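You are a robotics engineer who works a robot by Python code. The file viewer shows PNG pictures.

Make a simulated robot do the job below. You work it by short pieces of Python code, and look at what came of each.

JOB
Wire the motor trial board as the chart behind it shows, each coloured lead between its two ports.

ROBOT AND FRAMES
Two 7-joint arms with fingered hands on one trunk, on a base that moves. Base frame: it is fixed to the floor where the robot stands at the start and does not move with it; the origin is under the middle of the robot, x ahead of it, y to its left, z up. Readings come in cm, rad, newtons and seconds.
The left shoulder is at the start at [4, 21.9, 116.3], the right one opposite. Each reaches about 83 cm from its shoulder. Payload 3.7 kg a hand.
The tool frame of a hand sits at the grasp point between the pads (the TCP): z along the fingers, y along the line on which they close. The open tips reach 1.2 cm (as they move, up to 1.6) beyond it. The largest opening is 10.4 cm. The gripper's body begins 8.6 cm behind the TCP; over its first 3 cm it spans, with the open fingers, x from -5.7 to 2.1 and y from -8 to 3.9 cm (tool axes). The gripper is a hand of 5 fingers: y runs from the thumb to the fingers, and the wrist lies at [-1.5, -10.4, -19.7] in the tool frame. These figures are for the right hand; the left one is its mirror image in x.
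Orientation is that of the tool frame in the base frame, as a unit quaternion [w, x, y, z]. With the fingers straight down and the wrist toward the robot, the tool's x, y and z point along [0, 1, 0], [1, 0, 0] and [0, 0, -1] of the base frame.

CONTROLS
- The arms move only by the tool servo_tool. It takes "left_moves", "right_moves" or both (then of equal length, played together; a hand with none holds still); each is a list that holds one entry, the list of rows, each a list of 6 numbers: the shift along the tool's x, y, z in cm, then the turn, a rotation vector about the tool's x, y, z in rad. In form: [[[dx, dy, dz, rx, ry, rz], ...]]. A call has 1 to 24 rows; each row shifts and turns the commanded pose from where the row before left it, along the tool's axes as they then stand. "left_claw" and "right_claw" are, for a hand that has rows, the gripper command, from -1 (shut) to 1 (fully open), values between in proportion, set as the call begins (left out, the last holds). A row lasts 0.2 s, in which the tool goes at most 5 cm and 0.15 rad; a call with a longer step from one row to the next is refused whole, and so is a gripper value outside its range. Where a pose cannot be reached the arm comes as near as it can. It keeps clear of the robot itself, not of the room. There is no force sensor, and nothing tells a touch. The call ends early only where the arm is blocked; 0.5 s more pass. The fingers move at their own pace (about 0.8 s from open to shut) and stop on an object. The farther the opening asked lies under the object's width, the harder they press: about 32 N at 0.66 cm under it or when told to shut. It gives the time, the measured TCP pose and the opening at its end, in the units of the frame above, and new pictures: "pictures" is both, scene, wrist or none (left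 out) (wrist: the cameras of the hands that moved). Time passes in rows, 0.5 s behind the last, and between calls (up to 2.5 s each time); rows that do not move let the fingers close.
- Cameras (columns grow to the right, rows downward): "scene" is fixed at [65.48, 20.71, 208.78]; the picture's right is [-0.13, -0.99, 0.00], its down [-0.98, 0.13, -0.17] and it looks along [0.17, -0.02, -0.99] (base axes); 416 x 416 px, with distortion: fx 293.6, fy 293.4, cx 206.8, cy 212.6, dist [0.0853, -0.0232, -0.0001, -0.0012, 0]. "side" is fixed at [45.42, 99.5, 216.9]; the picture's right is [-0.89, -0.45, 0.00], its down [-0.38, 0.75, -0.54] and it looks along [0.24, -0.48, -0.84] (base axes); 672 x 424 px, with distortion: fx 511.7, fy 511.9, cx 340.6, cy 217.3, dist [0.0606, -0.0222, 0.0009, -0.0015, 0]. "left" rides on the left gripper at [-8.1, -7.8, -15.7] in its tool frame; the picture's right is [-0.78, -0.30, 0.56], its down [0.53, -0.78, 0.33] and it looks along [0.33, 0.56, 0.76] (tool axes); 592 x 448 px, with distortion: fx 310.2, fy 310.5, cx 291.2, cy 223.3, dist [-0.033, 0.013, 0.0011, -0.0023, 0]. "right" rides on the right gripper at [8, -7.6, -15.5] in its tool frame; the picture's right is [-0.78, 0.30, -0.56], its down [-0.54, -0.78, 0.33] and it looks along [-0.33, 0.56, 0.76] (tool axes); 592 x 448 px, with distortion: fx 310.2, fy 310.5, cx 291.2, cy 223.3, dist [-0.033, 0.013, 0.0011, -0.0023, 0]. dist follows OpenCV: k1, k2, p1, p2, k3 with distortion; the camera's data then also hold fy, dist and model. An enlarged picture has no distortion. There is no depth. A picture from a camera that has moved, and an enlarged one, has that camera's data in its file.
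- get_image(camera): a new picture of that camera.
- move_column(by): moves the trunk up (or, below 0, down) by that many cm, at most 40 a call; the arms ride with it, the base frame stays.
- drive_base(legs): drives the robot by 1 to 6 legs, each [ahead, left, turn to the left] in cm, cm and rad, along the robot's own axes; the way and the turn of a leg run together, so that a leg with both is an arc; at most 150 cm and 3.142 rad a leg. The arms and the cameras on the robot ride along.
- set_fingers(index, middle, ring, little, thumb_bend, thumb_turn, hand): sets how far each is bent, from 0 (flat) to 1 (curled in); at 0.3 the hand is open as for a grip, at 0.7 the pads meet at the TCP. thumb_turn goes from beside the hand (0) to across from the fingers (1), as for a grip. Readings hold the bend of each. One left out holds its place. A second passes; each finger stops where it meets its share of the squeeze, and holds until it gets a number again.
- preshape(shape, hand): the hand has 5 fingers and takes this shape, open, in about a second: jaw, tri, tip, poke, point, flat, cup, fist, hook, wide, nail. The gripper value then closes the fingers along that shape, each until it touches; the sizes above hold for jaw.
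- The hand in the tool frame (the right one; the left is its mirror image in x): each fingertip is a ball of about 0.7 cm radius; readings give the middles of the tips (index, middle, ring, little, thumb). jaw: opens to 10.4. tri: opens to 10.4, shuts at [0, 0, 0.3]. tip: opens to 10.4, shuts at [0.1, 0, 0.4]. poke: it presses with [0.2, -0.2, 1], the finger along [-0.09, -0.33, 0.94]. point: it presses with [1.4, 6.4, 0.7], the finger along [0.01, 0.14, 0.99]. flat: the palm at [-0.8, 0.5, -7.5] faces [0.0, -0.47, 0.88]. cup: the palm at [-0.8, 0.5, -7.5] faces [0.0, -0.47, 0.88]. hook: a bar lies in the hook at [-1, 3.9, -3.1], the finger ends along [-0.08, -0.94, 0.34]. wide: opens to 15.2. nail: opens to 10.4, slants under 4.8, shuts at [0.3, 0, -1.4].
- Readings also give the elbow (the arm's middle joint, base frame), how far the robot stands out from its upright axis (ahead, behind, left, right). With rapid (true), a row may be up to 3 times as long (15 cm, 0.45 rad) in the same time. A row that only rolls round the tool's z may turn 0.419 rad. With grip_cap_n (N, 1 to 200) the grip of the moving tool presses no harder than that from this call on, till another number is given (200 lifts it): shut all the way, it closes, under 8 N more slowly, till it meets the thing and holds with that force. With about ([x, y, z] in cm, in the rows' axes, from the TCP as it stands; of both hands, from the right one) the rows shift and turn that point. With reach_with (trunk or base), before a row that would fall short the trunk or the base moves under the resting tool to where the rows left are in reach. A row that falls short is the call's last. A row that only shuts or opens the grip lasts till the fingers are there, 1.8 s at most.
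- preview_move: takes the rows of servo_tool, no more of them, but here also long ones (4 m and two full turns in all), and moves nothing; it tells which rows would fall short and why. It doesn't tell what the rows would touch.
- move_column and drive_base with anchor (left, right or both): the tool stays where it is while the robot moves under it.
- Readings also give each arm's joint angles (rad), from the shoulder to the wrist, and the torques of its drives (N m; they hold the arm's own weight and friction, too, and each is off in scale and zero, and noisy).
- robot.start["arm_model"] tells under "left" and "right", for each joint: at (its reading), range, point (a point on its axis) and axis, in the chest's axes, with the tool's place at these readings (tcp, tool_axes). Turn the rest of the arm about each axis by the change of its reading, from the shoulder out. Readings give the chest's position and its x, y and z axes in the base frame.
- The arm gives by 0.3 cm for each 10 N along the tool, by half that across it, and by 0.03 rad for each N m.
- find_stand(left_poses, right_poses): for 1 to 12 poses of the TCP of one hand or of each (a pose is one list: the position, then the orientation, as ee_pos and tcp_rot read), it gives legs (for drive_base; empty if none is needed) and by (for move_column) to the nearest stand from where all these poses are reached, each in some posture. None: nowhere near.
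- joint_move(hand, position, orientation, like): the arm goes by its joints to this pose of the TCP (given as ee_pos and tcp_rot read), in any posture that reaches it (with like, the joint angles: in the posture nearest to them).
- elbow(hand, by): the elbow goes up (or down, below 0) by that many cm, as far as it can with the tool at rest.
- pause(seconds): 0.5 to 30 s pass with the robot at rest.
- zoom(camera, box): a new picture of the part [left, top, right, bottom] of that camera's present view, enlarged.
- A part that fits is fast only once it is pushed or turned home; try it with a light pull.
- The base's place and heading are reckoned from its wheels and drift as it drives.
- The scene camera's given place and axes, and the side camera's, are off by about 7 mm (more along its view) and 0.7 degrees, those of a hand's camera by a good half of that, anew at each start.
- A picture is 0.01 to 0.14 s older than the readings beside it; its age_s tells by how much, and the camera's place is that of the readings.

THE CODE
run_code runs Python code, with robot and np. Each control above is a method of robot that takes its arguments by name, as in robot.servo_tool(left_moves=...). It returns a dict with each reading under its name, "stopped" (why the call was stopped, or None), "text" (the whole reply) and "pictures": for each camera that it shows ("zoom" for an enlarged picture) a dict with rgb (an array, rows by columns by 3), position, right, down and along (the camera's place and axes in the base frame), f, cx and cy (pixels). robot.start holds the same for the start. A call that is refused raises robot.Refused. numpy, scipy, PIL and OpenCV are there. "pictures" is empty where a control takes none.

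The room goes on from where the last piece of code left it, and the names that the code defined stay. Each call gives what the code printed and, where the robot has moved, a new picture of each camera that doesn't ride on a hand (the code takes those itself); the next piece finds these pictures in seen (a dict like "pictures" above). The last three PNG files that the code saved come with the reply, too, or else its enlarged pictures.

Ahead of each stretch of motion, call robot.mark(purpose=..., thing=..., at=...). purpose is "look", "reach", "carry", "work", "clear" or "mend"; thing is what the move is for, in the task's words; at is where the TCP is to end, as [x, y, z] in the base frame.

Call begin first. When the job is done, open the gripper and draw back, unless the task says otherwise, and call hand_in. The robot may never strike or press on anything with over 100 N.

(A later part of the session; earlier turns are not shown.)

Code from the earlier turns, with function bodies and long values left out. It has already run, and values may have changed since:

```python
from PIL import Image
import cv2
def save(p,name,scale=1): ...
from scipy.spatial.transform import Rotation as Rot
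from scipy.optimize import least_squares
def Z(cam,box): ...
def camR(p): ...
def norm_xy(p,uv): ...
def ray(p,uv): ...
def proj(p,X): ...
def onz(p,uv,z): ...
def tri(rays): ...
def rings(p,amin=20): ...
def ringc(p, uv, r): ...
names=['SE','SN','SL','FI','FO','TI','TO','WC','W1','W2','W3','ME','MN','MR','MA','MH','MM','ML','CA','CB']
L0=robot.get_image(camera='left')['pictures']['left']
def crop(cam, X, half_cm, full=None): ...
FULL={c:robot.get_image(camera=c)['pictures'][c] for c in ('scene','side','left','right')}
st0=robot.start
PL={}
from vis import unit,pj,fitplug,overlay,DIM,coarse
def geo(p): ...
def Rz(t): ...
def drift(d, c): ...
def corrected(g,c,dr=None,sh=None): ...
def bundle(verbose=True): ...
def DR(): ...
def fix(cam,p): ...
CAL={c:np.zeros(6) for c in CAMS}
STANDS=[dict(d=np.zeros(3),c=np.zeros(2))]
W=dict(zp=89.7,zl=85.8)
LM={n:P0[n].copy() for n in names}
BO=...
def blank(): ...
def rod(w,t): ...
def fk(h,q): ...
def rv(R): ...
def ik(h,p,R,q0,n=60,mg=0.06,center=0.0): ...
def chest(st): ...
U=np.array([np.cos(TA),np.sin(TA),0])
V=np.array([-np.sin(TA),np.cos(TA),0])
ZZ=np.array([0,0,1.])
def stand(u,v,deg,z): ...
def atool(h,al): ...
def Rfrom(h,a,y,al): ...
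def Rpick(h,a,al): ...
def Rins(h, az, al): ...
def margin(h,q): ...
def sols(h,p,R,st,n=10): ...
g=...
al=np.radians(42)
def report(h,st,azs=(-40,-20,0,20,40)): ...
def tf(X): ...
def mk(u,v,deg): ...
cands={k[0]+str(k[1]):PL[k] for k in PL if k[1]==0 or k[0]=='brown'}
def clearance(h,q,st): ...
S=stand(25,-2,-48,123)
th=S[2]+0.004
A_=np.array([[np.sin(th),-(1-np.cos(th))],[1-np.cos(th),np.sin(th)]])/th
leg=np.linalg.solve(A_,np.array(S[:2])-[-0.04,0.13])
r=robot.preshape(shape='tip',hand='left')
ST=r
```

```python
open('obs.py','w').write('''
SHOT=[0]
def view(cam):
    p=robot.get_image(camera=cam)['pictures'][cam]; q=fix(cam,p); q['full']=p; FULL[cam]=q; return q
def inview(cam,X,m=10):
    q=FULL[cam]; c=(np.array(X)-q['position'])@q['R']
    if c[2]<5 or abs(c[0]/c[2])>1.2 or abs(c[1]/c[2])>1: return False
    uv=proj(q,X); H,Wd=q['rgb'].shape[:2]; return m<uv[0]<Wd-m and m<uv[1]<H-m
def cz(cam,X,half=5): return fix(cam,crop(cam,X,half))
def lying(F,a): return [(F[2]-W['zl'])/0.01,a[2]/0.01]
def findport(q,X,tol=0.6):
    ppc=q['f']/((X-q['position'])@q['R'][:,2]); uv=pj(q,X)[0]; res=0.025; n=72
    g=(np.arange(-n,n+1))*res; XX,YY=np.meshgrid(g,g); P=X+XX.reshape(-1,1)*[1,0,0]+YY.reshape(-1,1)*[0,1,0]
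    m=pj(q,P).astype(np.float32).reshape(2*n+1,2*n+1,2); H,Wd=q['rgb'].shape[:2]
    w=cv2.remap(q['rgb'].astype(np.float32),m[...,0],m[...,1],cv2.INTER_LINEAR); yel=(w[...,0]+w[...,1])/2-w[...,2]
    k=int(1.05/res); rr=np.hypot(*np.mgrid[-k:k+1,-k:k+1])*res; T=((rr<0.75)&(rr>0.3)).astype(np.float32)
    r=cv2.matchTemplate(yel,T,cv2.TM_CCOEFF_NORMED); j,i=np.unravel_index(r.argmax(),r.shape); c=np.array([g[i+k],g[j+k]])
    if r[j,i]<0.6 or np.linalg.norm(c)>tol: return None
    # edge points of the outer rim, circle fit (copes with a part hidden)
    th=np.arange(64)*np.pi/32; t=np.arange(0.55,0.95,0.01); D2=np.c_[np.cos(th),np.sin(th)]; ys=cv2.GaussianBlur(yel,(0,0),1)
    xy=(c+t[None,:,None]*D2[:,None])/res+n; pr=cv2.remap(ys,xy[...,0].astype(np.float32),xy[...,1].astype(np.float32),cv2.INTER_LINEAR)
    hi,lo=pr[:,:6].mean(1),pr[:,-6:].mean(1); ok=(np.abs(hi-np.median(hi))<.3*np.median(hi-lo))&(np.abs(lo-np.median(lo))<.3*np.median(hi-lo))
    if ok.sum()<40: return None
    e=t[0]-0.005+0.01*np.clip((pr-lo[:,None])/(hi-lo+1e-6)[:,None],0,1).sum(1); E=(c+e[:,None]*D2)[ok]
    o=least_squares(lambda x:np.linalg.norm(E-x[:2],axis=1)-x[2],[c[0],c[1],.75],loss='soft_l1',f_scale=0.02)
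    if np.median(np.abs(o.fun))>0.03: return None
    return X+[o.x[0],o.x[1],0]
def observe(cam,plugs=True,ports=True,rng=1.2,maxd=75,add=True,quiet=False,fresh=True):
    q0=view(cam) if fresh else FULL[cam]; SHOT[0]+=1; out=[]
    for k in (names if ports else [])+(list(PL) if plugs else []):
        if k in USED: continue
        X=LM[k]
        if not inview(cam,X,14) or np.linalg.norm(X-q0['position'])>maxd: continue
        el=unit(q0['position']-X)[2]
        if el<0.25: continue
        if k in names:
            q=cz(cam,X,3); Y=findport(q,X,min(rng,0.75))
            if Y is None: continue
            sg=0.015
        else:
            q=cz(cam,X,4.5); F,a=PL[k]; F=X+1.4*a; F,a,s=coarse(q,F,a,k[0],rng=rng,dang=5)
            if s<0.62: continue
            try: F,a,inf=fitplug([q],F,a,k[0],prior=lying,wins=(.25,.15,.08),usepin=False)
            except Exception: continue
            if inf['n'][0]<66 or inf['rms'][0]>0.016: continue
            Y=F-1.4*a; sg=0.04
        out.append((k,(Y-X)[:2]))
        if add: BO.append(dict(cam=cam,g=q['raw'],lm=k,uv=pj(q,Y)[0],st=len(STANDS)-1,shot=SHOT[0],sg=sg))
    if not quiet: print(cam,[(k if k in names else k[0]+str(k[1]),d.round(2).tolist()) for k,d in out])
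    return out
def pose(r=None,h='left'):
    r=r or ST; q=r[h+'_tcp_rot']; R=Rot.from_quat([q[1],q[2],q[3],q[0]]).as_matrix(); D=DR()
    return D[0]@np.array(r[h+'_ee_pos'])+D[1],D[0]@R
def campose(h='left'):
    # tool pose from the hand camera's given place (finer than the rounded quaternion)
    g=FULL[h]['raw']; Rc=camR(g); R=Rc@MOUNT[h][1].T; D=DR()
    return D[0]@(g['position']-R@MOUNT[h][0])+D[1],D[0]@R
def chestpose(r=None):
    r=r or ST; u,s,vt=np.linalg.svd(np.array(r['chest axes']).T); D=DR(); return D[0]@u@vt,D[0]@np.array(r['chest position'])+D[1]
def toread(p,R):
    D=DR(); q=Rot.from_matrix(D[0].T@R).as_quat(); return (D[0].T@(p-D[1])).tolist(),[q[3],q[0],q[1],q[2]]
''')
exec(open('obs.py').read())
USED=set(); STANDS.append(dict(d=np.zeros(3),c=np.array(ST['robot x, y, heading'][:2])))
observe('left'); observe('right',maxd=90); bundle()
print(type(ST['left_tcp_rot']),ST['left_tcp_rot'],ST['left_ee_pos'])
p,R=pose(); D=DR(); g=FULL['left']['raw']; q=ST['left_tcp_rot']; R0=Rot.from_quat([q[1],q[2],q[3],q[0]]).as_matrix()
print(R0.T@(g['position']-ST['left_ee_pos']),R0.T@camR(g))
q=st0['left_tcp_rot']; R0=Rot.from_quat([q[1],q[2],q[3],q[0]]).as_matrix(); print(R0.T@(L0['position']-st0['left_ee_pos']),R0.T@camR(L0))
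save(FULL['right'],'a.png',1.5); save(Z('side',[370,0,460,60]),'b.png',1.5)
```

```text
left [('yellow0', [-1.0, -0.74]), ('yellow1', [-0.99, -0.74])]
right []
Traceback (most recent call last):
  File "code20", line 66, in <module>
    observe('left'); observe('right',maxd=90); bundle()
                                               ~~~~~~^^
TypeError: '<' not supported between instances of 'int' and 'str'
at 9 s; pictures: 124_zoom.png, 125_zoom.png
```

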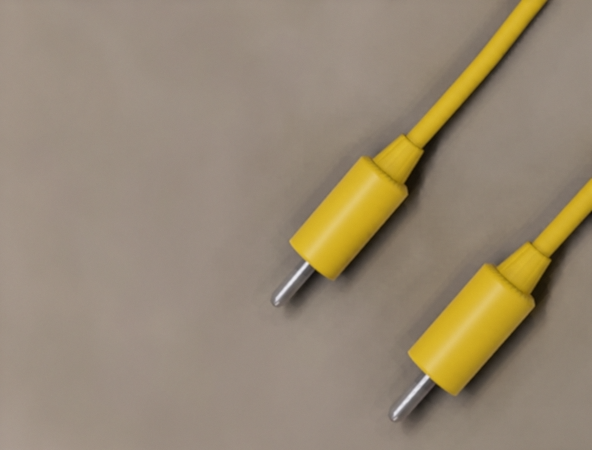

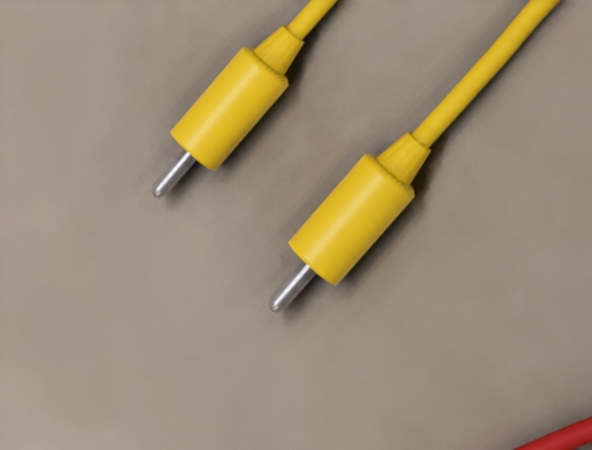

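```python
for o in BO: o['shot']=str(o['shot'])
s=open('obs.py').read().replace("shot=SHOT[0]","shot=str(SHOT[0])").replace("SHOT=[0]\n",""); open('obs.py','w').write(s); exec(s)
bundle()
print(type(ST['left_tcp_rot']),ST['left_tcp_rot'],ST['left_ee_pos'])
g=FULL['left']['raw']; q=ST['left_tcp_rot']; R0=Rot.from_quat([q[1],q[2],q[3],q[0]]).as_matrix()
print(R0.T@(g['position']-ST['left_ee_pos']),R0.T@camR(g))
q=st0['left_tcp_rot']; R0=Rot.from_quat([q[1],q[2],q[3],q[0]]).as_matrix(); print(R0.T@(L0['position']-st0['left_ee_pos']),R0.T@camR(L0))
print(robot.get_image(camera='left').keys())
save(FULL['right'],'a.png',1.); save(Z('side',[370,0,460,60]),'b.png',1.5)
```

```text
scene [-0.411 -0.741  1.077  0.087 -0.157  0.056] sd [0.234 0.271 0.413 0.092 0.07  0.158] rms 0.008
side [ 0.231  0.162 -0.341  0.045 -0.086 -0.164] sd [0.325 0.26  0.622 0.048 0.097 0.14 ] rms 0.01
left [ 0.28  -0.366 -0.149 -0.276 -0.104  0.289] sd [0.204 0.195 0.201 0.113 0.09  0.132] rms 0.012
right [-0.362  0.073 -0.288  0.    -0.273  0.112] sd [0.213 0.232 0.217 0.175 0.165 0.161] rms 0.015
{'zp': np.float64(89.90507979354572), 'zl': np.float64(85.89054925008797)} [0.305 0.32 ] stand [0.883 0.434 0.006] [0.362 0.909 0.017]
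<class 'list'> [-0.001, 0.909, 0.417, 0.0] [79.36, -18.06, 117.86]
[ -8.253  -7.718 -15.593] [[-0.778  0.533  0.333]
 [-0.295 -0.778  0.555]
 [ 0.555  0.333  0.762]]
[ -8.12   -7.604 -15.699] [[-0.776  0.534  0.335]
 [-0.295 -0.777  0.556]
 [ 0.558  0.333  0.76 ]]
dict_keys(['stopped', 'text', 'taken', 'pictures'])
at 12 s; pictures: a.png, b.png
```

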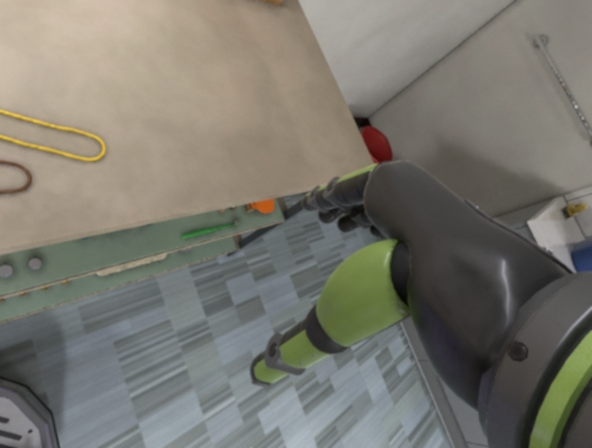

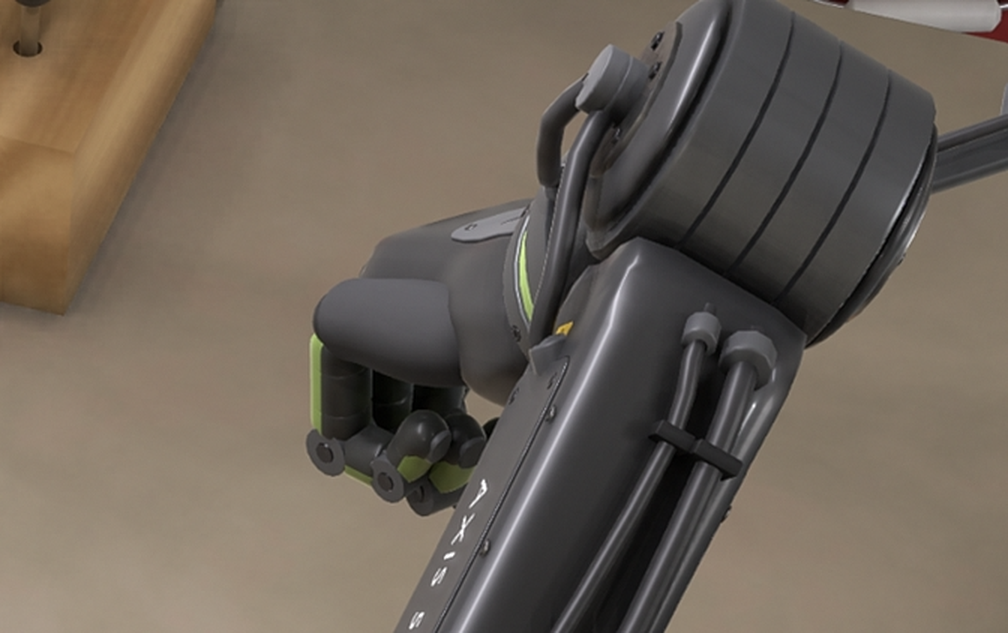

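```python
s=open('cal.py').read().replace("[.03]*3+[.001]*3","[.07]*3+[.0015]*3"); open('cal.py','w').write(s); exec(s)
open('mov.py','w').write('''
from scipy.interpolate import CubicSpline, PchipInterpolator
def slerp(R0,R1,t): return R0@Rot.from_rotvec(t*rv(R0.T@R1)).as_matrix()
def mkpath(wps,vmax=4.0,wmax=0.135,blend=0.35,ease=True,nmin=1):
    # wps: list of (p,R); rounded corners; returns poses (without the first)
    c=[max(np.linalg.norm(b[0]-a[0])/vmax,np.linalg.norm(rv(a[1].T@b[1]))/wmax,1e-3) for a,b in zip(wps,wps[1:])]; T=np.r_[0,np.cumsum(c)]
    def lin(t):
        i=min(max(np.searchsorted(T,t,'right')-1,0),len(c)-1); f=(t-T[i])/c[i]
        return wps[i][0]+(wps[i+1][0]-wps[i][0])*f,slerp(wps[i][1],wps[i+1][1],f)
    def at(t):
        for i in range(1,len(c)):
            b=blend*min(c[i-1],c[i])
            if abs(t-T[i])<b:
                f=(t-T[i]+b)/(2*b); A,B,C=lin(T[i]-b),wps[i],lin(T[i]+b)
                return (1-f)**2*A[0]+2*f*(1-f)*B[0]+f*f*C[0],slerp(slerp(A[1],B[1],f),slerp(B[1],C[1],f),f)
        return lin(t)
    n=max(nmin,int(np.ceil(T[-1]+(1 if ease and T[-1]>1.5 else 0)))); w=np.ones(n)
    if ease and n>2: w[0]=w[-1]=0.5
    return [at(t) for t in np.cumsum(w)/w.sum()*T[-1]]
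def torows(p0,R0,path):
    rows=[]
    for p,R in path:
        rows.append([float(x) for x in np.r_[R0.T@(p-p0),rv(R0.T@R)]]); p0,R0=p,R
    return rows
CMD={}
def go(wps,claw=None,cap=None,h='left',start=None,**kw):
    global ST
    p0,R0=start or pose(h=h); path=mkpath([(p0,R0)]+list(wps),**kw); rows=torows(p0,R0,path)
    k=int(np.ceil(len(rows)/24)); m=int(np.ceil(len(rows)/k))
    for i in range(0,len(rows),m):
        a={h+'_moves':[rows[i:i+m]]}
        if claw is not None and i==0: a[h+'_claw']=float(claw)
        if cap is not None and i==0: a['grip_cap_n']=cap
        ST=robot.servo_tool(**a)
        if ST['stopped']: print('STOPPED',ST['stopped']); break
    p,R=pose(h=h); e=p-wps[-1][0]; er=np.degrees(rv(R@wps[-1][1].T))
    print(f"go {len(rows)} rows; off {e.round(2)} {er.round(1)} gap {ST[h+'_finger_gap']} q {np.round(ST[h+'_joint angles'],2).tolist()}")
    return not ST['stopped']
def preview(wps,h='left',start=None,**kw):
    p0,R0=start or pose(h=h); path=mkpath([(p0,R0)]+list(wps),**kw)
    if len(path)>24: path=[path[int(round(i))] for i in np.linspace(0,len(path)-1,25)[1:]]
    return robot.preview_move(**{h+'_moves':[torows(p0,R0,path)]})
def mark(purpose,thing,p): robot.mark(purpose=purpose,thing=thing,at=[round(float(x),1) for x in toread(p,np.eye(3))[0]])
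def claw(g): return 2*g/10.4-1
def tips(h='left'): t=np.array(ST[h+'_fingertips']); return t[0],t[4]
PINCH=np.array([0.0,0,0.5]); HG=1.8
def grasp_pose(F,a,al,dz=0.1,h='left'):
    R=Rpick(h,a,al); return F-HG*unit(a)+[0,0,dz]-R@PINCH,R
def curstand():
    Rc,tc=chestpose(); th=np.arctan2(Rc[1,0],Rc[0,0]); c=tc-Rz(th)@[0.38,0,0]; return (c[0],c[1],th,tc[2])
def follow(path,q0,h='left',S=None):
    # my own estimate of the joint path: least motion plus a push away from the limits
    Rc,tc=chest(S or curstand()); q=np.array(q0,float); out=[]; worst=0
    for p,R in path:
        q,e=ik(h,Rc.T@(p-tc),Rc.T@R,q,n=20,center=0.03,mg=0.03); out.append(q); worst=max(worst,e)
    return np.array(out),worst
''')
exec(open('mov.py').read())
al=np.radians(45)
k=('yellow',0); F,a=LM[k]+1.4*PL[k][1],PL[k][1]
pg,Rg=grasp_pose(F,a,al); wp=[(pg+[0,0,9],Rg)]
r=preview(wp); print(r['text'],r.keys())
qs,e=follow(mkpath([pose()]+wp+[(pg,Rg)]),ST['left_joint angles']); print(e,len(qs)); print(qs[::3].round(2),qs[-1])
r=preview(wp+[(pg,Rg)]); print(r['text']); blank()
```

```text
every row is in reach
left fingertips at the last pose, as now bent (base frame): [[83.1, -18.6, 95.3], [76.3, -19.4, 99.4], [76.2, -18.7, 101.1], [76.3, -18.4, 102.3], [71.9, -14.9, 95.3]] dict_keys(['stopped', 'text', 'every row is in reach', 'left fingertips at the last pose, as now bent (base frame)', 'pictures'])
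1.2713977543845342e-09 10
[[ 1.42  0.71 -0.92  1.76  0.98 -1.78  0.79]
 [ 1.42  0.6  -1.3   1.76  0.75 -1.91  0.99]
 [ 1.41  0.37 -1.71  1.5   0.69 -1.97  1.19]
 [ 1.26  0.27 -1.83  1.29  0.63 -1.83  1.27]] [ 1.263  0.267 -1.827  1.286  0.633 -1.829  1.27 ]
every row is in reach
left fingertips at the last pose, as now bent (base frame): [[83.1, -18.7, 86.3], [76.3, -19.4, 90.4], [76.2, -18.7, 92.1], [76.2, -18.4, 93.3], [71.9, -14.9, 86.3]]
at 14 s; pictures: scene, side, z.png
```

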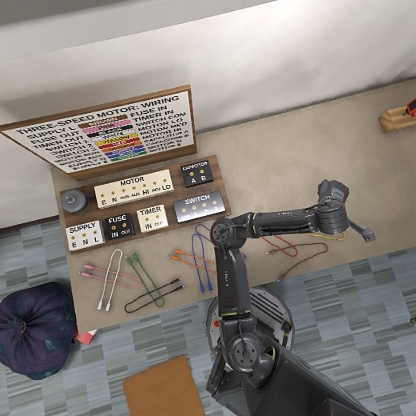

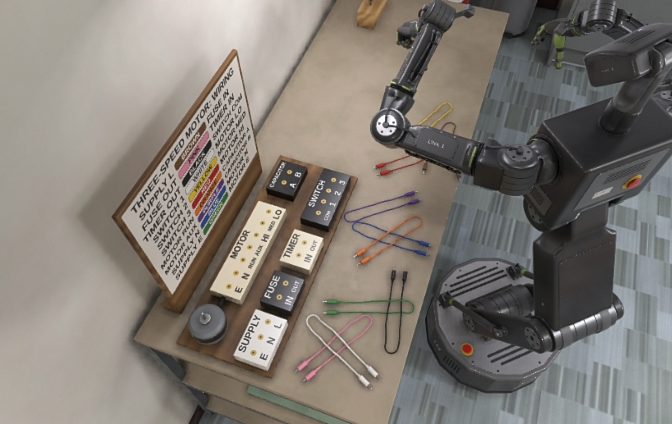

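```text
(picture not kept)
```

```python
TIPPICS=[]
def tippics():
    p,R=pose(); out=[]
    for t in tips():
        q=cz('left',p+R@t,2); q['tool']=(p,R); q['tip']=t; out.append(q)
    TIPPICS.extend(out); return out
view('left'); tippics()
mark('reach','yellow lead, first plug',pg)
go(wp,claw=claw(2.2)); print(ST['left_fingertips'],ST['left_bend'],ST['chest position'])
observe('left',rng=0.8); observe('right',maxd=90); bundle()
tp=tippics()
def tipov(q,size=400,half=2):
    p,R=q['tool']; q2=fix('left',dict(q['raw'],rgb=q['rgb'])); X=p+R@q['tip']; ppc=q2['f']/((X-q2['position'])@q2['along']); c=pj(q2,X)[0]; s=size/(2*half*ppc)
    M=np.array([[s,0,size/2-s*c[0]],[0,s,size/2-s*c[1]]]); im=cv2.warpAffine((255*(q['rgb']/255)**0.7).astype(np.uint8),M,(size,size),flags=cv2.INTER_CUBIC)
    cv2.circle(im,(size//2,size//2),int(0.7*ppc*s),(0,255,255),1,cv2.LINE_AA); return im
Image.fromarray(np.hstack([tipov(q) for q in TIPPICS])).save('b.png'); save(FULL['left'],'a.png',1.5)
```

```text
go 8 rows; off [-0.1  -0.11 -0.01] [ 0.1 -0.1 -0.1] gap 2.11 q [1.51, 0.31, -1.91, 1.47, 0.85, -1.9, 1.3]
[[-0.04, 1.8, 0.44], [0.9, -0.42, -4.68], [2.51, -0.71, -5.67], [3.73, -0.83, -6.15], [-0.07, -1.9, 0.32]] [0.61, 0.93, 0.95, 0.96, 0.62, 1.0] [24.36, 0.64, 123.33]
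left []
right []
scene [-0.407 -0.738  1.08   0.086 -0.157  0.059] sd [0.236 0.273 0.415 0.092 0.07  0.16 ] rms 0.008
side [ 0.234  0.159 -0.334  0.045 -0.085 -0.162] sd [0.327 0.262 0.623 0.049 0.098 0.141] rms 0.01
left [ 0.269 -0.35  -0.146 -0.262 -0.1    0.278] sd [0.208 0.199 0.205 0.125 0.106 0.142] rms 0.012
right [-0.347  0.073 -0.28  -0.001 -0.259  0.109] sd [0.216 0.235 0.22  0.18  0.171 0.168] rms 0.015
{'zp': np.float64(89.9088122775097), 'zl': np.float64(85.89485729280416)} [0.309 0.324] stand [0.871 0.432 0.006] [0.379 0.915 0.017]
at 20 s; pictures: scene, side, b.png, a.png
```

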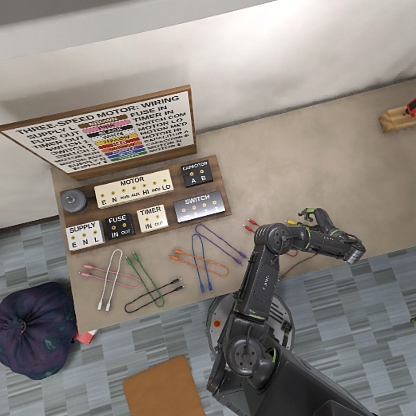

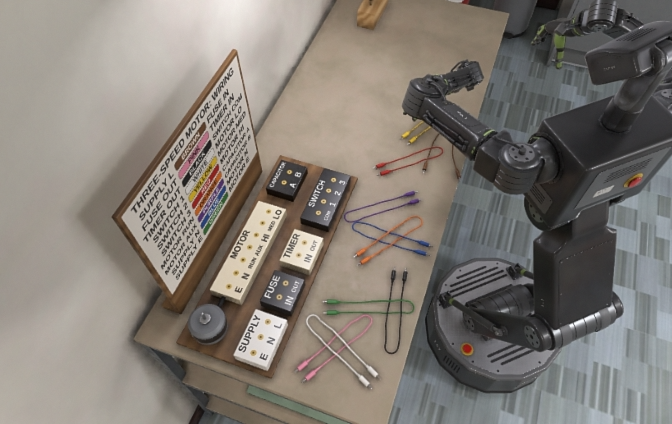

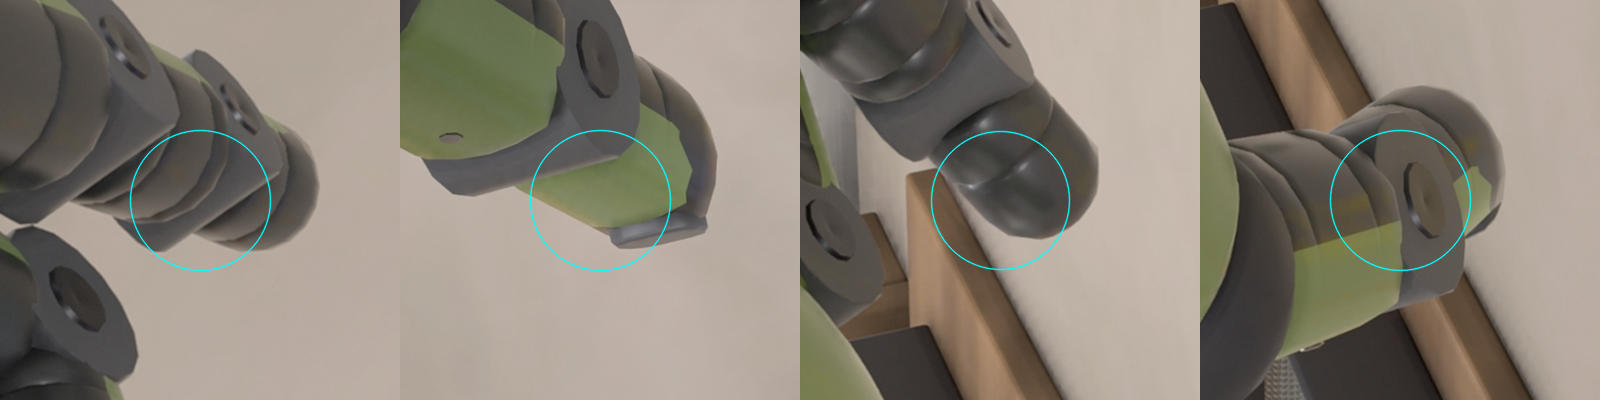

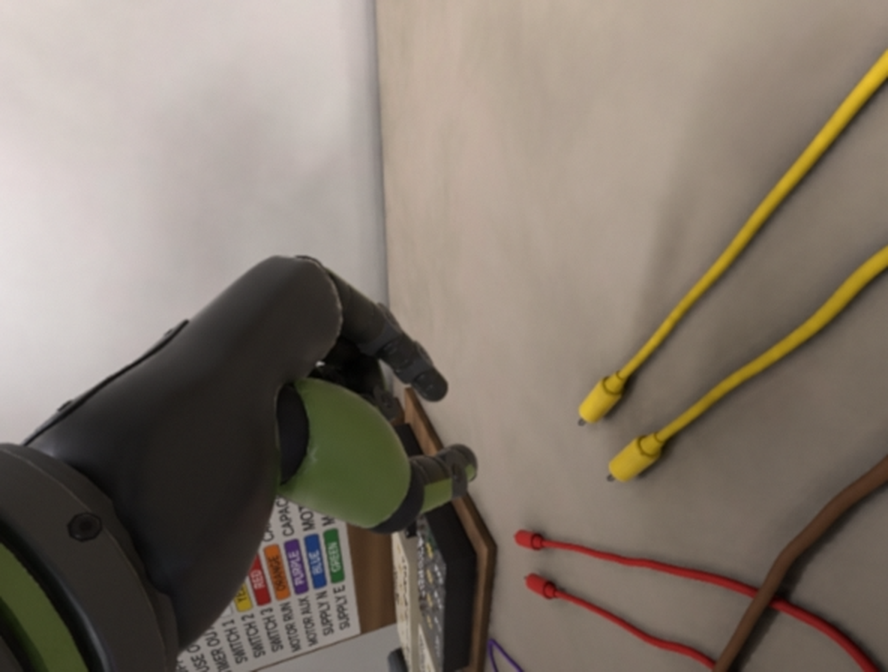

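```python
def ballfit(q,c0,arc,r=0.69):
    # c0: guess in the 400px overlay (100px/cm); arc: angles (deg, image axes) where the outline is free
    p,R=q['tool']; q2=fix('left',dict(q['raw'],rgb=q['rgb'])); X=p+R@q['tip']; ppc=q2['f']/((X-q2['position'])@q2['along']); c=pj(q2,X)[0]+(np.array(c0)-200)*ppc/100
    im=cv2.GaussianBlur(q['rgb'].astype(np.float32).mean(2),(0,0),1); th=np.radians(np.linspace(*arc,40)); D2=np.c_[np.cos(th),np.sin(th)]; t=np.arange(r-.15,r+.15,.005)*ppc
    xy=c+t[None,:,None]*D2[:,None]; pr=cv2.remap(im,xy[...,0].astype(np.float32),xy[...,1].astype(np.float32),cv2.INTER_LINEAR)
    E=c+t[np.argmax(np.gradient(pr,axis=1),1)][:,None]*D2
    o=least_squares(lambda x:np.r_[np.linalg.norm(E-x[:2],axis=1)-x[2],(x[2]-r*ppc)*3],[*c,r*ppc],loss='soft_l1')
    return o.x[:2],o.x[2]/ppc
TO=[]
for q,c0,arc in zip(TIPPICS,[(250,182),(247,160),(233,172),(235,155)],[(-40,100),(-55,25),(-20,130),(-120,30)]):
    c,rr=ballfit(q,c0,arc); p,R=q['tool']; D=DR()
    n=(c-[q['cx'],q['cy']])/q['f']; TO.append((q['tip'],n)); print(q['tip'],n,rr)
# nominal mount from picture + reading taken in one reply
MR=np.array([[-0.777,0.534,0.334],[-0.295,-0.777,0.556],[0.557,0.333,0.761]]); u,s_,vt=np.linalg.svd(MR); MOUNT={'left':(np.array([-8.1,-7.75,-15.68]),u@vt)}
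g=FULL['left']['raw']; q=ST['left_tcp_rot']; R0=Rot.from_quat([q[1],q[2],q[3],q[0]]).as_matrix(); print(R0.T@(g['position']-ST['left_ee_pos']),R0.T@camR(g))
s=open('cal.py').read()
s=s.replace("        H=J.T@J+","""        for tp,n in TO:
            def tr(c):
                Rm=MOUNT['left'][1]; cc=(tp-MOUNT['left'][0]-Rm@c[:3])@(Rm@Rot.from_rotvec(c[3:]).as_matrix()); return (cc[:2]/cc[2]-n)*cc[2]/0.06
            c=x[idx['left']]; e=tr(c); Jr=np.zeros((2,len(x)))
            for j in range(6): Jr[:,idx['left'].start+j]=(tr(c+1e-5*np.eye(6)[j])-e)/1e-5
            J=np.vstack([J,Jr]); r=np.r_[r,e]
        H=J.T@J+""")
open('cal.py','w').write(s); exec(s)
open('vis.py','a').write('''
def coarse2(p,F,a,col,rng=1.2,D=None):
    # shift in the picture that lays the model's outline on the colour patch
    D=D or DIM; p['R']=camR(p); z=(F-p['position'])@p['R'][:,2]; ppc=p['f']/z; H=hulls(p,F,a,D)
    m=colmask(cv2.GaussianBlur(p['rgb'].astype(np.float32),(0,0),0.8),col).astype(np.float32)
    T=np.zeros(m.shape,np.uint8)
    for k in('body','boot'): cv2.fillConvexPoly(T,H[k][0].round().astype(np.int32),1)
    if T.sum()<20: return np.zeros(2),0
    d=max(2,int(0.3*ppc)); O=cv2.dilate(T,np.ones((2*d+1,2*d+1),np.uint8)); K=np.where(T>0,1,np.where(O>0,-0.7,0)).astype(np.float32)
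    ys,xs=np.nonzero(O); K=K[ys.min():ys.max()+1,xs.min():xs.max()+1]; n=int(rng*ppc)
    mp=cv2.copyMakeBorder(m,n,n,n,n,cv2.BORDER_CONSTANT,value=0)[ys.min():ys.max()+1+2*n,xs.min():xs.max()+1+2*n]
    r=cv2.matchTemplate(mp,K,cv2.TM_CCORR); j,i=np.unravel_index(r.argmax(),r.shape)
    return np.array([i-n,j-n],float),r.max()/T.sum()
def shiftz(p,F,duv):
    uv=pj(p,F)[0]+duv; d=camR(p)@np.array([(uv[0]-p['cx'])/p['f'],(uv[1]-p['cy'])/p['f'],1]); return p['position']+d*(F[2]-p['position'][2])/d[2]
def shiftc(p,F,duv):
    R=camR(p); return F+R[:,:2]@duv*((F-p['position'])@R[:,2])/p['f']
''')
_D=dict(DIM); exec(open('vis.py').read()); DIM.update(_D)
s=open('obs.py').read().replace("F,a,s=coarse(q,F,a,k[0],rng=rng,dang=5)","duv,s=coarse2(q,F,a,k[0],rng=rng); F=shiftz(q,F,duv)").replace("if s<0.62","if s<0.7").replace("inf['n'][0]<66","inf['n'][0]<50"); open('obs.py','w').write(s); exec(s)
bundle(); observe('left',rng=0.8); bundle()
Image.fromarray(np.hstack([tipov(q) for q in TIPPICS])).save('b.png')
```

```text
[0.07 5.89 0.21] [-0.065 -0.036] 0.6821076488285776
[-0.01 -5.91  0.18] [0.129 0.506] 0.6935011978785957
[-0.04  1.8   0.44] [-0.008  0.112] 0.6739862983362674
[-0.07 -1.9   0.32] [0.044 0.277] 0.7871146490949785
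[ -8.249  -7.688 -15.547] [[-0.776  0.535  0.336]
 [-0.296 -0.777  0.555]
 [ 0.558  0.331  0.761]]
scene [-0.501 -0.562  0.858  0.07  -0.159  0.07 ] sd [0.168 0.233 0.394 0.092 0.069 0.152] rms 0.009
side [ 0.363  0.193 -0.573  0.043 -0.074 -0.153] sd [0.289 0.195 0.605 0.048 0.094 0.134] rms 0.01
left [ 0.072 -0.173 -0.425 -0.263 -0.099  0.295] sd [0.045 0.058 0.115 0.12  0.102 0.133] rms 0.012
right [-0.383  0.095 -0.577  0.034 -0.284  0.13 ] sd [0.181 0.179 0.164 0.173 0.167 0.163] rms 0.016
{'zp': np.float64(90.18109616954426), 'zl': np.float64(86.17172603589302)} [0.229 0.247] stand [0.71  0.343 0.005] [0.354 0.907 0.017]
left [('red1', [0.42, 0.59]), ('yellow0', [0.41, 0.55]), ('yellow1', [0.37, 0.54])]
scene [-0.385 -0.414  1.199  0.049 -0.153  0.122] sd [0.159 0.211 0.327 0.091 0.069 0.149] rms 0.009
side [ 0.523  0.01   0.035  0.041 -0.034 -0.113] sd [0.253 0.164 0.459 0.049 0.093 0.132] rms 0.01
left [ 0.083 -0.198 -0.522 -0.276 -0.134  0.384] sd [0.044 0.054 0.101 0.115 0.099 0.125] rms 0.015
right [-0.396  0.031 -0.667  0.046 -0.286  0.175] sd [0.18  0.169 0.153 0.172 0.167 0.162] rms 0.017
{'zp': np.float64(90.47244696352999), 'zl': np.float64(86.49172295565955)} [0.112 0.118] stand [0.376 0.099 0.01 ] [0.171 0.258 0.004]
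at 20 s; pictures: b.png
```

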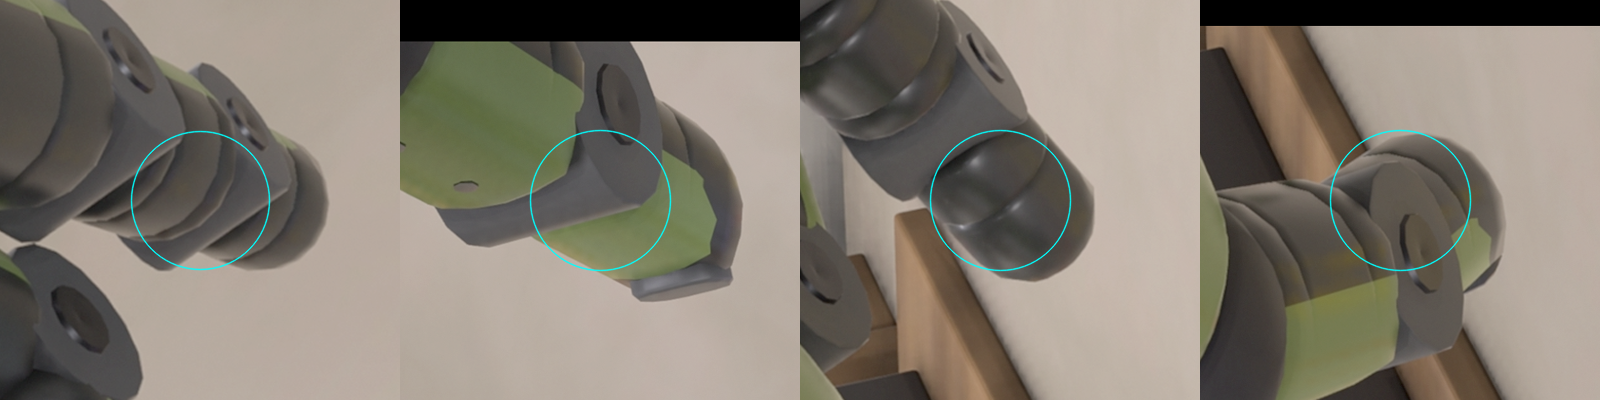

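```python
def toolcam(q,h='left'):
    # the picture's camera in the tool frame
    c=CAL[h]; Rm=MOUNT[h][1]; R=Rm@Rot.from_rotvec(c[3:]).as_matrix(); o=dict(q); o.update(position=MOUNT[h][0]+Rm@c[:3],R=R,right=R[:,0],down=R[:,1],along=R[:,2]); return o
def tipov(q,size=400,half=2):
    q2=toolcam(q); X=q['tip']; ppc=q2['f']/((X-q2['position'])@q2['along']); c=pj(q2,X)[0]; s=size/(2*half*ppc)
    M=np.array([[s,0,size/2-s*c[0]],[0,s,size/2-s*c[1]]]); im=cv2.warpAffine((255*(q['rgb']/255)**0.7).astype(np.uint8),M,(size,size),flags=cv2.INTER_CUBIC)
    cv2.circle(im,(size//2,size//2),int(0.7*ppc*s),(0,255,255),1,cv2.LINE_AA); return im
Image.fromarray(np.hstack([tipov(q) for q in TIPPICS])).save('b.png')
print(pose()[0],campose()[0],np.degrees(rv(pose()[1]@campose()[1].T)))
for i in range(3): print(robot.get_image(camera='left')['pictures']['left']['position'])
print([(o['cam'],o['lm'],round(o['e'],2)) for o in BO if o['e']>0.04])
view('left'); ims=[]
for k in (('yellow',0),('yellow',1)):
    F,a=LM[k]+1.4*PL[k][1],PL[k][1]; q=cz('left',F-1.4*a,4); duv,s=coarse2(q,F,a,'yellow'); F2=shiftz(q,F,duv)
    F2,a2,inf=fitplug([q],F2,a,'yellow',prior=lambda F,a:[a[2]/0.01],wins=(.25,.15,.08,.05),usepin=False)
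    print(F,F2,a,a2,inf['n'],inf['rms'],inf['sd']); ims.append(overlay(q,F2,a2,half=2.5))
Image.fromarray(np.hstack(ims)).save('a.png'); print(np.linalg.norm(LM['ME']-LM['ML'])/6)
```

```text
[ 78.118 -16.41   95.33 ] [ 78.159 -16.417  95.153] [-0.117 -0.029 -0.055]
[ 64.93 -30.59 100.43]
[ 64.93 -30.59 100.43]
[ 64.93 -30.59 100.43]
[]
[ 78.806 -13.88   86.493] [ 79.069 -13.58   86.288] [0.309 0.951 0.001] [ 0.314  0.949 -0.002] [60] [0.006] [0.119 0.146 0.121 0.009 0.009]
[ 75.793 -12.889  86.493] [ 75.972 -12.661  86.339] [0.311 0.95  0.001] [ 0.314  0.949 -0.002] [65] [0.004] [0.081 0.136 0.108 0.007 0.009]
4.289088108216201
at 20 s; pictures: b.png, a.png
```

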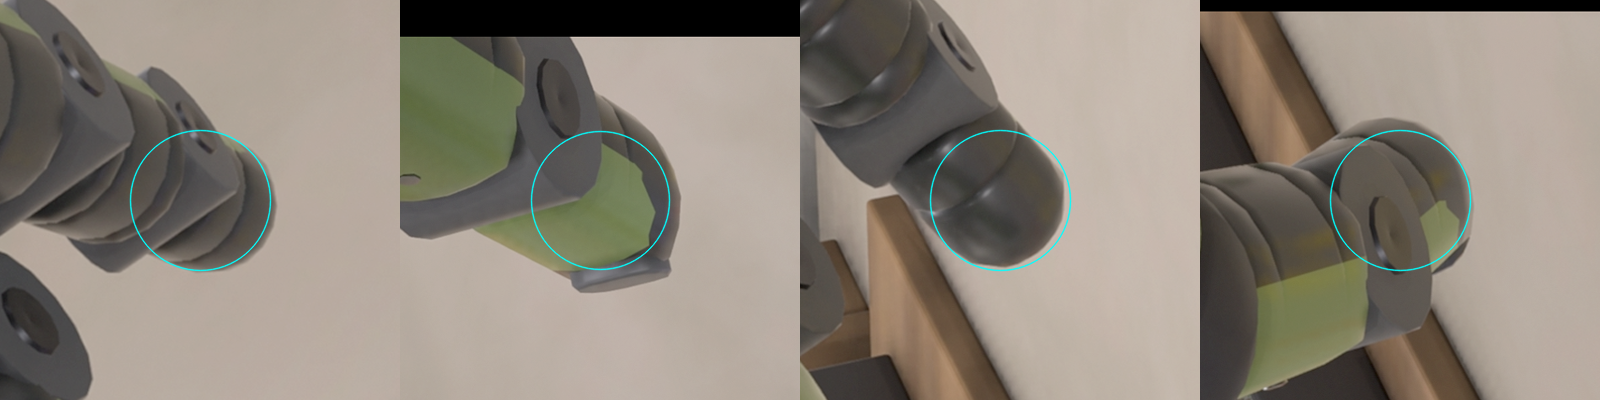

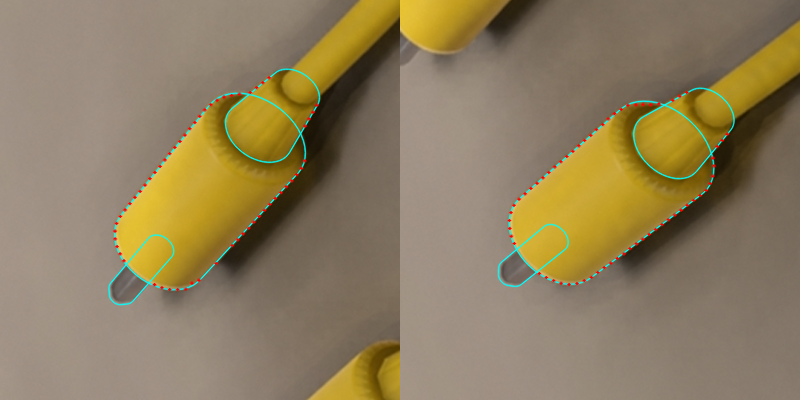

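```python
DIM.update(rb=0.591,Lb=2.76,r1=0.385,r2=0.272)
def shiftc(p,F,duv):
    R=camR(p); return F+R[:,:2]@duv*((F-p['position'])@R[:,2])/p['f']
def measure_lying(col,F,a,rng=0.7,show=True,sp=0.15):
    view('left'); q=cz('left',F-1.4*a,3.5); duv,s=coarse2(q,F,a,col,rng=rng); F0=F.copy(); a0=a.copy()
    F2,a2,inf=fitplug([q],shiftc(q,F,duv),a,col,prior=lambda F,a:np.r_[(a[2]-a0[2])/0.01,(F-F0)/sp,(a-a0)[:2]/0.03],wins=(.2,.12,.07,.05),usepin=False)
    p,R=campose(); print('lying',round(s,2),'moved',(F2-F0).round(2),'turn',np.degrees(np.cross(a0,a2)[2]).round(1),inf['n'],inf['rms'],'in tool',(R.T@(F2-HG*a2-p)).round(2))
    if show: Image.fromarray(overlay(q,F2,a2,size=450,half=3.0,pts=[p+R@t for t in tips()])).save('a.png')
    return F2,a2,inf
k=('yellow',0); F,a=LM[k]+1.4*PL[k][1],unit([0.313,0.95,0])
pg,Rg=grasp_pose(F,a,al)
go([(pg+[0,0,1.5],Rg)],start=campose(),vmax=3)
F2,a2,inf=measure_lying('yellow',F,a); print(campose()[0]-pose()[0],tips())
save(FULL['left'],'b.png',1.5)
```

```text
go 4 rows; off [-0.06  0.05  0.14] [-0.1  0.1  0. ] gap 2.11 q [1.42, 0.27, -2.0, 1.38, 0.82, -1.79, 1.37]
lying 0.85 moved [-0.04  0.05 -0.1 ] turn -0.6 [40] [0.005] in tool [-1.09 -0.1   1.79]
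[ 0.057 -0.167 -0.16 ] (array([-0.04,  1.8 ,  0.44]), array([-0.07, -1.9 ,  0.32]))
at 21 s; pictures: scene, side, a.png, b.png
```

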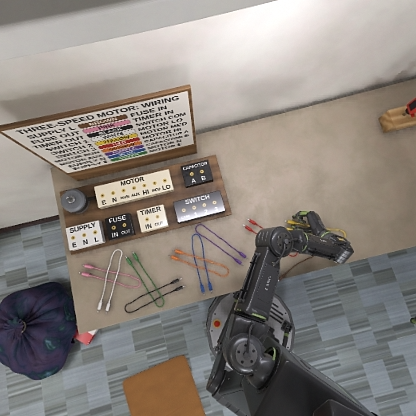

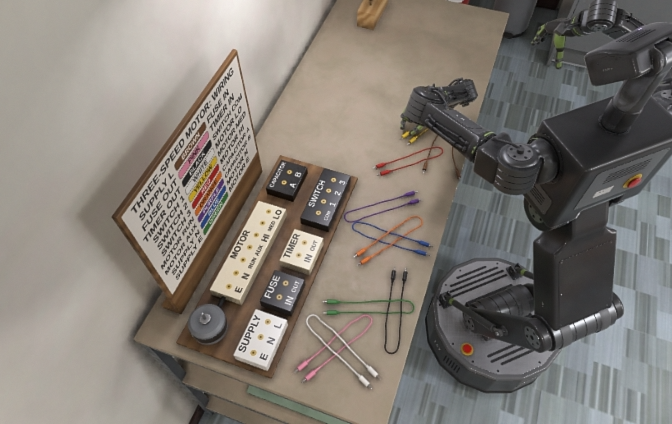

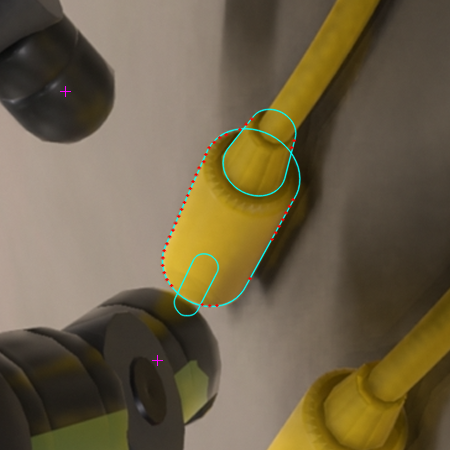

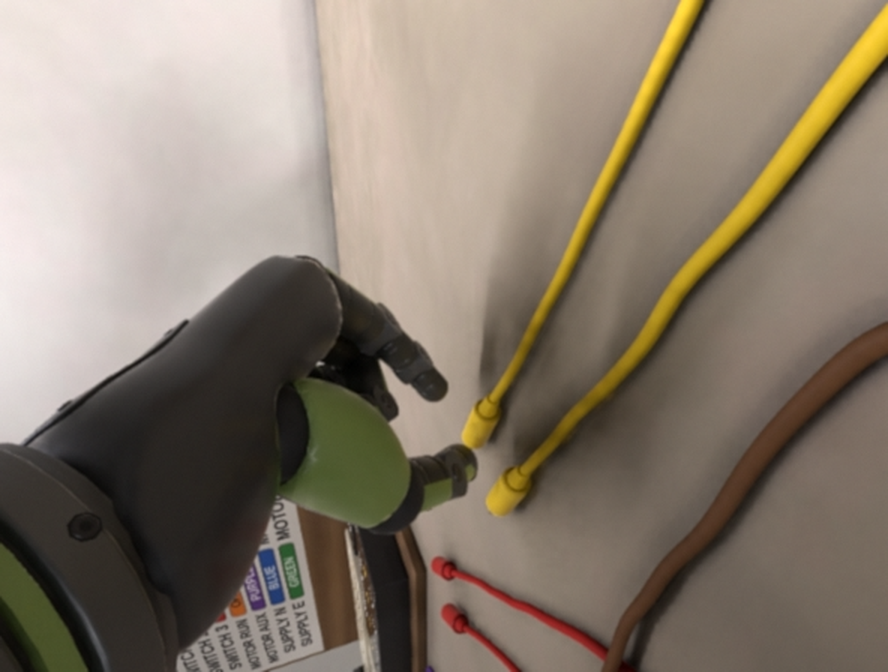

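```python
s=open('vis.py').read().replace("outs=np.roll(M,-k,1);","Vv=pr.max(2); outs=np.roll(M,-k,1)&(np.roll(Vv,-k,1)>0.7*np.roll(Vv,k,1));"); open('vis.py','w').write(s); _D=dict(DIM); exec(s); DIM.update(_D)
PINCH=np.array([-0.05,-0.05,0.38])
pg,Rg=grasp_pose(F2,a2,al,dz=0.07)
USED.update({('yellow',0),('yellow',1)})
go([(pg,Rg)],start=campose(),vmax=0.8)
print(ST['left_fingertips'],ST['left_joint torques'])
view('left'); print(campose()[0]-pg); q1=cz('left',F2-1.4*a2,3.5)
ST=robot.servo_tool(left_moves=[[[0]*6]],left_claw=-1,grip_cap_n=15); print(ST['left_finger_gap'],ST['left_fingertips'],ST['left_bend'])
view('left'); q2=cz('left',F2-1.4*a2,3.5); print(campose()[0]-pg)
Image.fromarray(np.hstack([overlay(q,F2,a2,size=500,half=3) for q in(q1,q2)])).save('a.png')
```

```text
go 4 rows; off [-0.01  0.17  0.32] [-0.2 -0.1  0.2] gap 2.04 q [1.39, 0.27, -2.02, 1.37, 0.8, -1.77, 1.38]
[[-0.04, 1.8, 0.44], [0.9, -0.42, -4.68], [2.51, -0.71, -5.67], [3.73, -0.83, -6.15], [-0.07, -1.9, 0.32]] [16.93, -0.88, 6.07, -0.54, -0.22, -0.89, 0.39]
[0.11  0.117 0.15 ]
0.72 [[-0.09, 1.22, 0.47], [0.9, -0.42, -4.68], [2.51, -0.71, -5.67], [3.73, -0.83, -6.15], [-0.09, -1.42, 0.29]] [0.64, 0.93, 0.95, 0.96, 0.66, 1.0]
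[0.138 0.057 0.208]
at 23 s; pictures: scene, side, a.png
```

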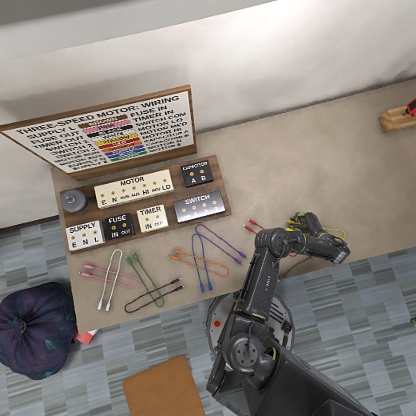

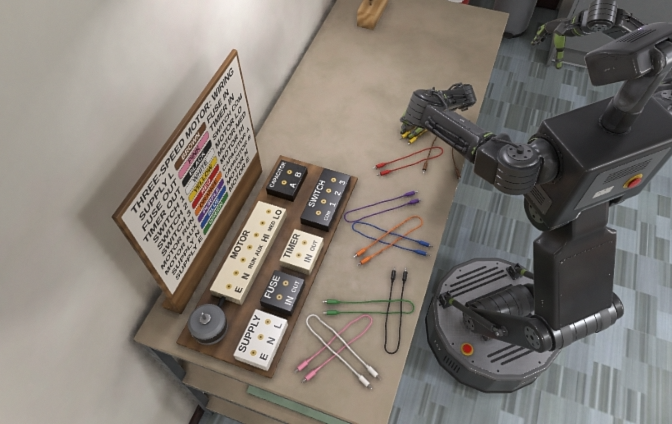

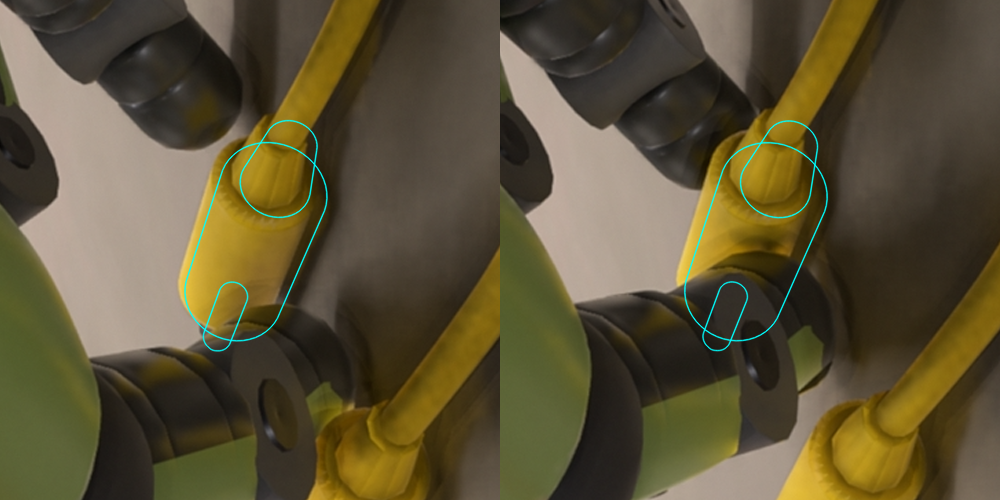

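```python
p,R=campose(); mark('carry','yellow lead, first plug',LM['W2']+[0,0,2])
go([(p+[0,0,1.5],R),(p+[0,0,7],R)],start=(p,R),vmax=1.5); print(ST['left_fingertips'])
def thumbmask(qt):
    t=tips()[1]; m=np.zeros(qt['rgb'].shape[:2],np.uint8)
    for f in np.linspace(0,1,12):
        X=t+f*np.array([-0.1,-1.3,-2.4]); ppc=qt['f']/((X-qt['position'])@qt['along']); cv2.circle(m,tuple(pj(qt,X)[0].round().astype(int)),int((0.88+0.1*f)*ppc),1,-1)
    return m>0
def inhand(col,F0=None,a0=None,rng=0.5,show='a.png',wins=(.25,.15,.1,.07,.05)):
    # plug pose in the tool frame from the hand camera
    view('left'); p,R=campose(); ti,th=tips(); mid=(ti+th)/2; a0=atool('left',al) if a0 is None else a0
    F0=mid+HG*a0 if F0 is None else F0
    qt=toolcam(cz('left',p+R@(F0-1.4*a0),3)); qt['ign']=thumbmask(qt); ya=unit(ti-th)
    def prior(F,a):
        n=unit(np.cross(a,ya)); return np.r_[(np.cross(mid-F,a)@n)/0.05,((mid-F)@n)/0.2,(F-F0)@a/0.6,(a@ya)/0.12,(a-a0)/0.3]
    F,a,inf=fitplug([qt],F0,a0,col,prior=prior,wins=wins,usepin=False)
    tip=F+DIM['Lp']*a; n=unit(np.cross(a,ya))
    print('inhand F',F.round(2),'a',a.round(3),'al %.1f yaw %.1f h %.2f off %.2f'%(np.degrees(np.arctan2(a[0],a[2])),np.degrees(np.arcsin(a[1])),(F-mid)@a,(mid-F)@n),'tip',tip.round(2),inf['n'],inf['rms'],inf['sd'].round(2))
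    im=overlay(qt,F,a,size=450,half=2.5,pts=[ti,th])
    if show: Image.fromarray(im).save(show)
    inf['im']=im; inf['q']=qt
    return F,a,inf
Ft,at,inf=inhand('yellow')
p,R=campose(); view('scene'); view('side')
Image.fromarray(np.hstack([overlay(cz(c,p+R@Ft,4),p+R@Ft,R@at,size=500,half=4) for c in('scene','side')])).save('b.png')
```

```text
go 6 rows; off [-0.13  0.08  0.01] [-0.   0.   0.2] gap 0.79 q [1.54, 0.32, -1.97, 1.51, 0.88, -1.86, 1.34]
[[-0.1, 0.8, 0.38], [0.93, -0.27, -5.78], [2.46, -0.63, -6.51], [3.72, -0.62, -7.01], [-0.07, -1.19, 0.24]]
inhand F [ 0.9  -0.23  1.47] a [ 0.735 -0.023  0.677] al 47.4 yaw -1.3 h 1.51 off -0.18 tip [ 1.95 -0.27  2.43] [33] [0.006] [0.16 0.14 0.09 0.01 0.1 ]
at 25 s; pictures: scene, side, a.png, b.png
```

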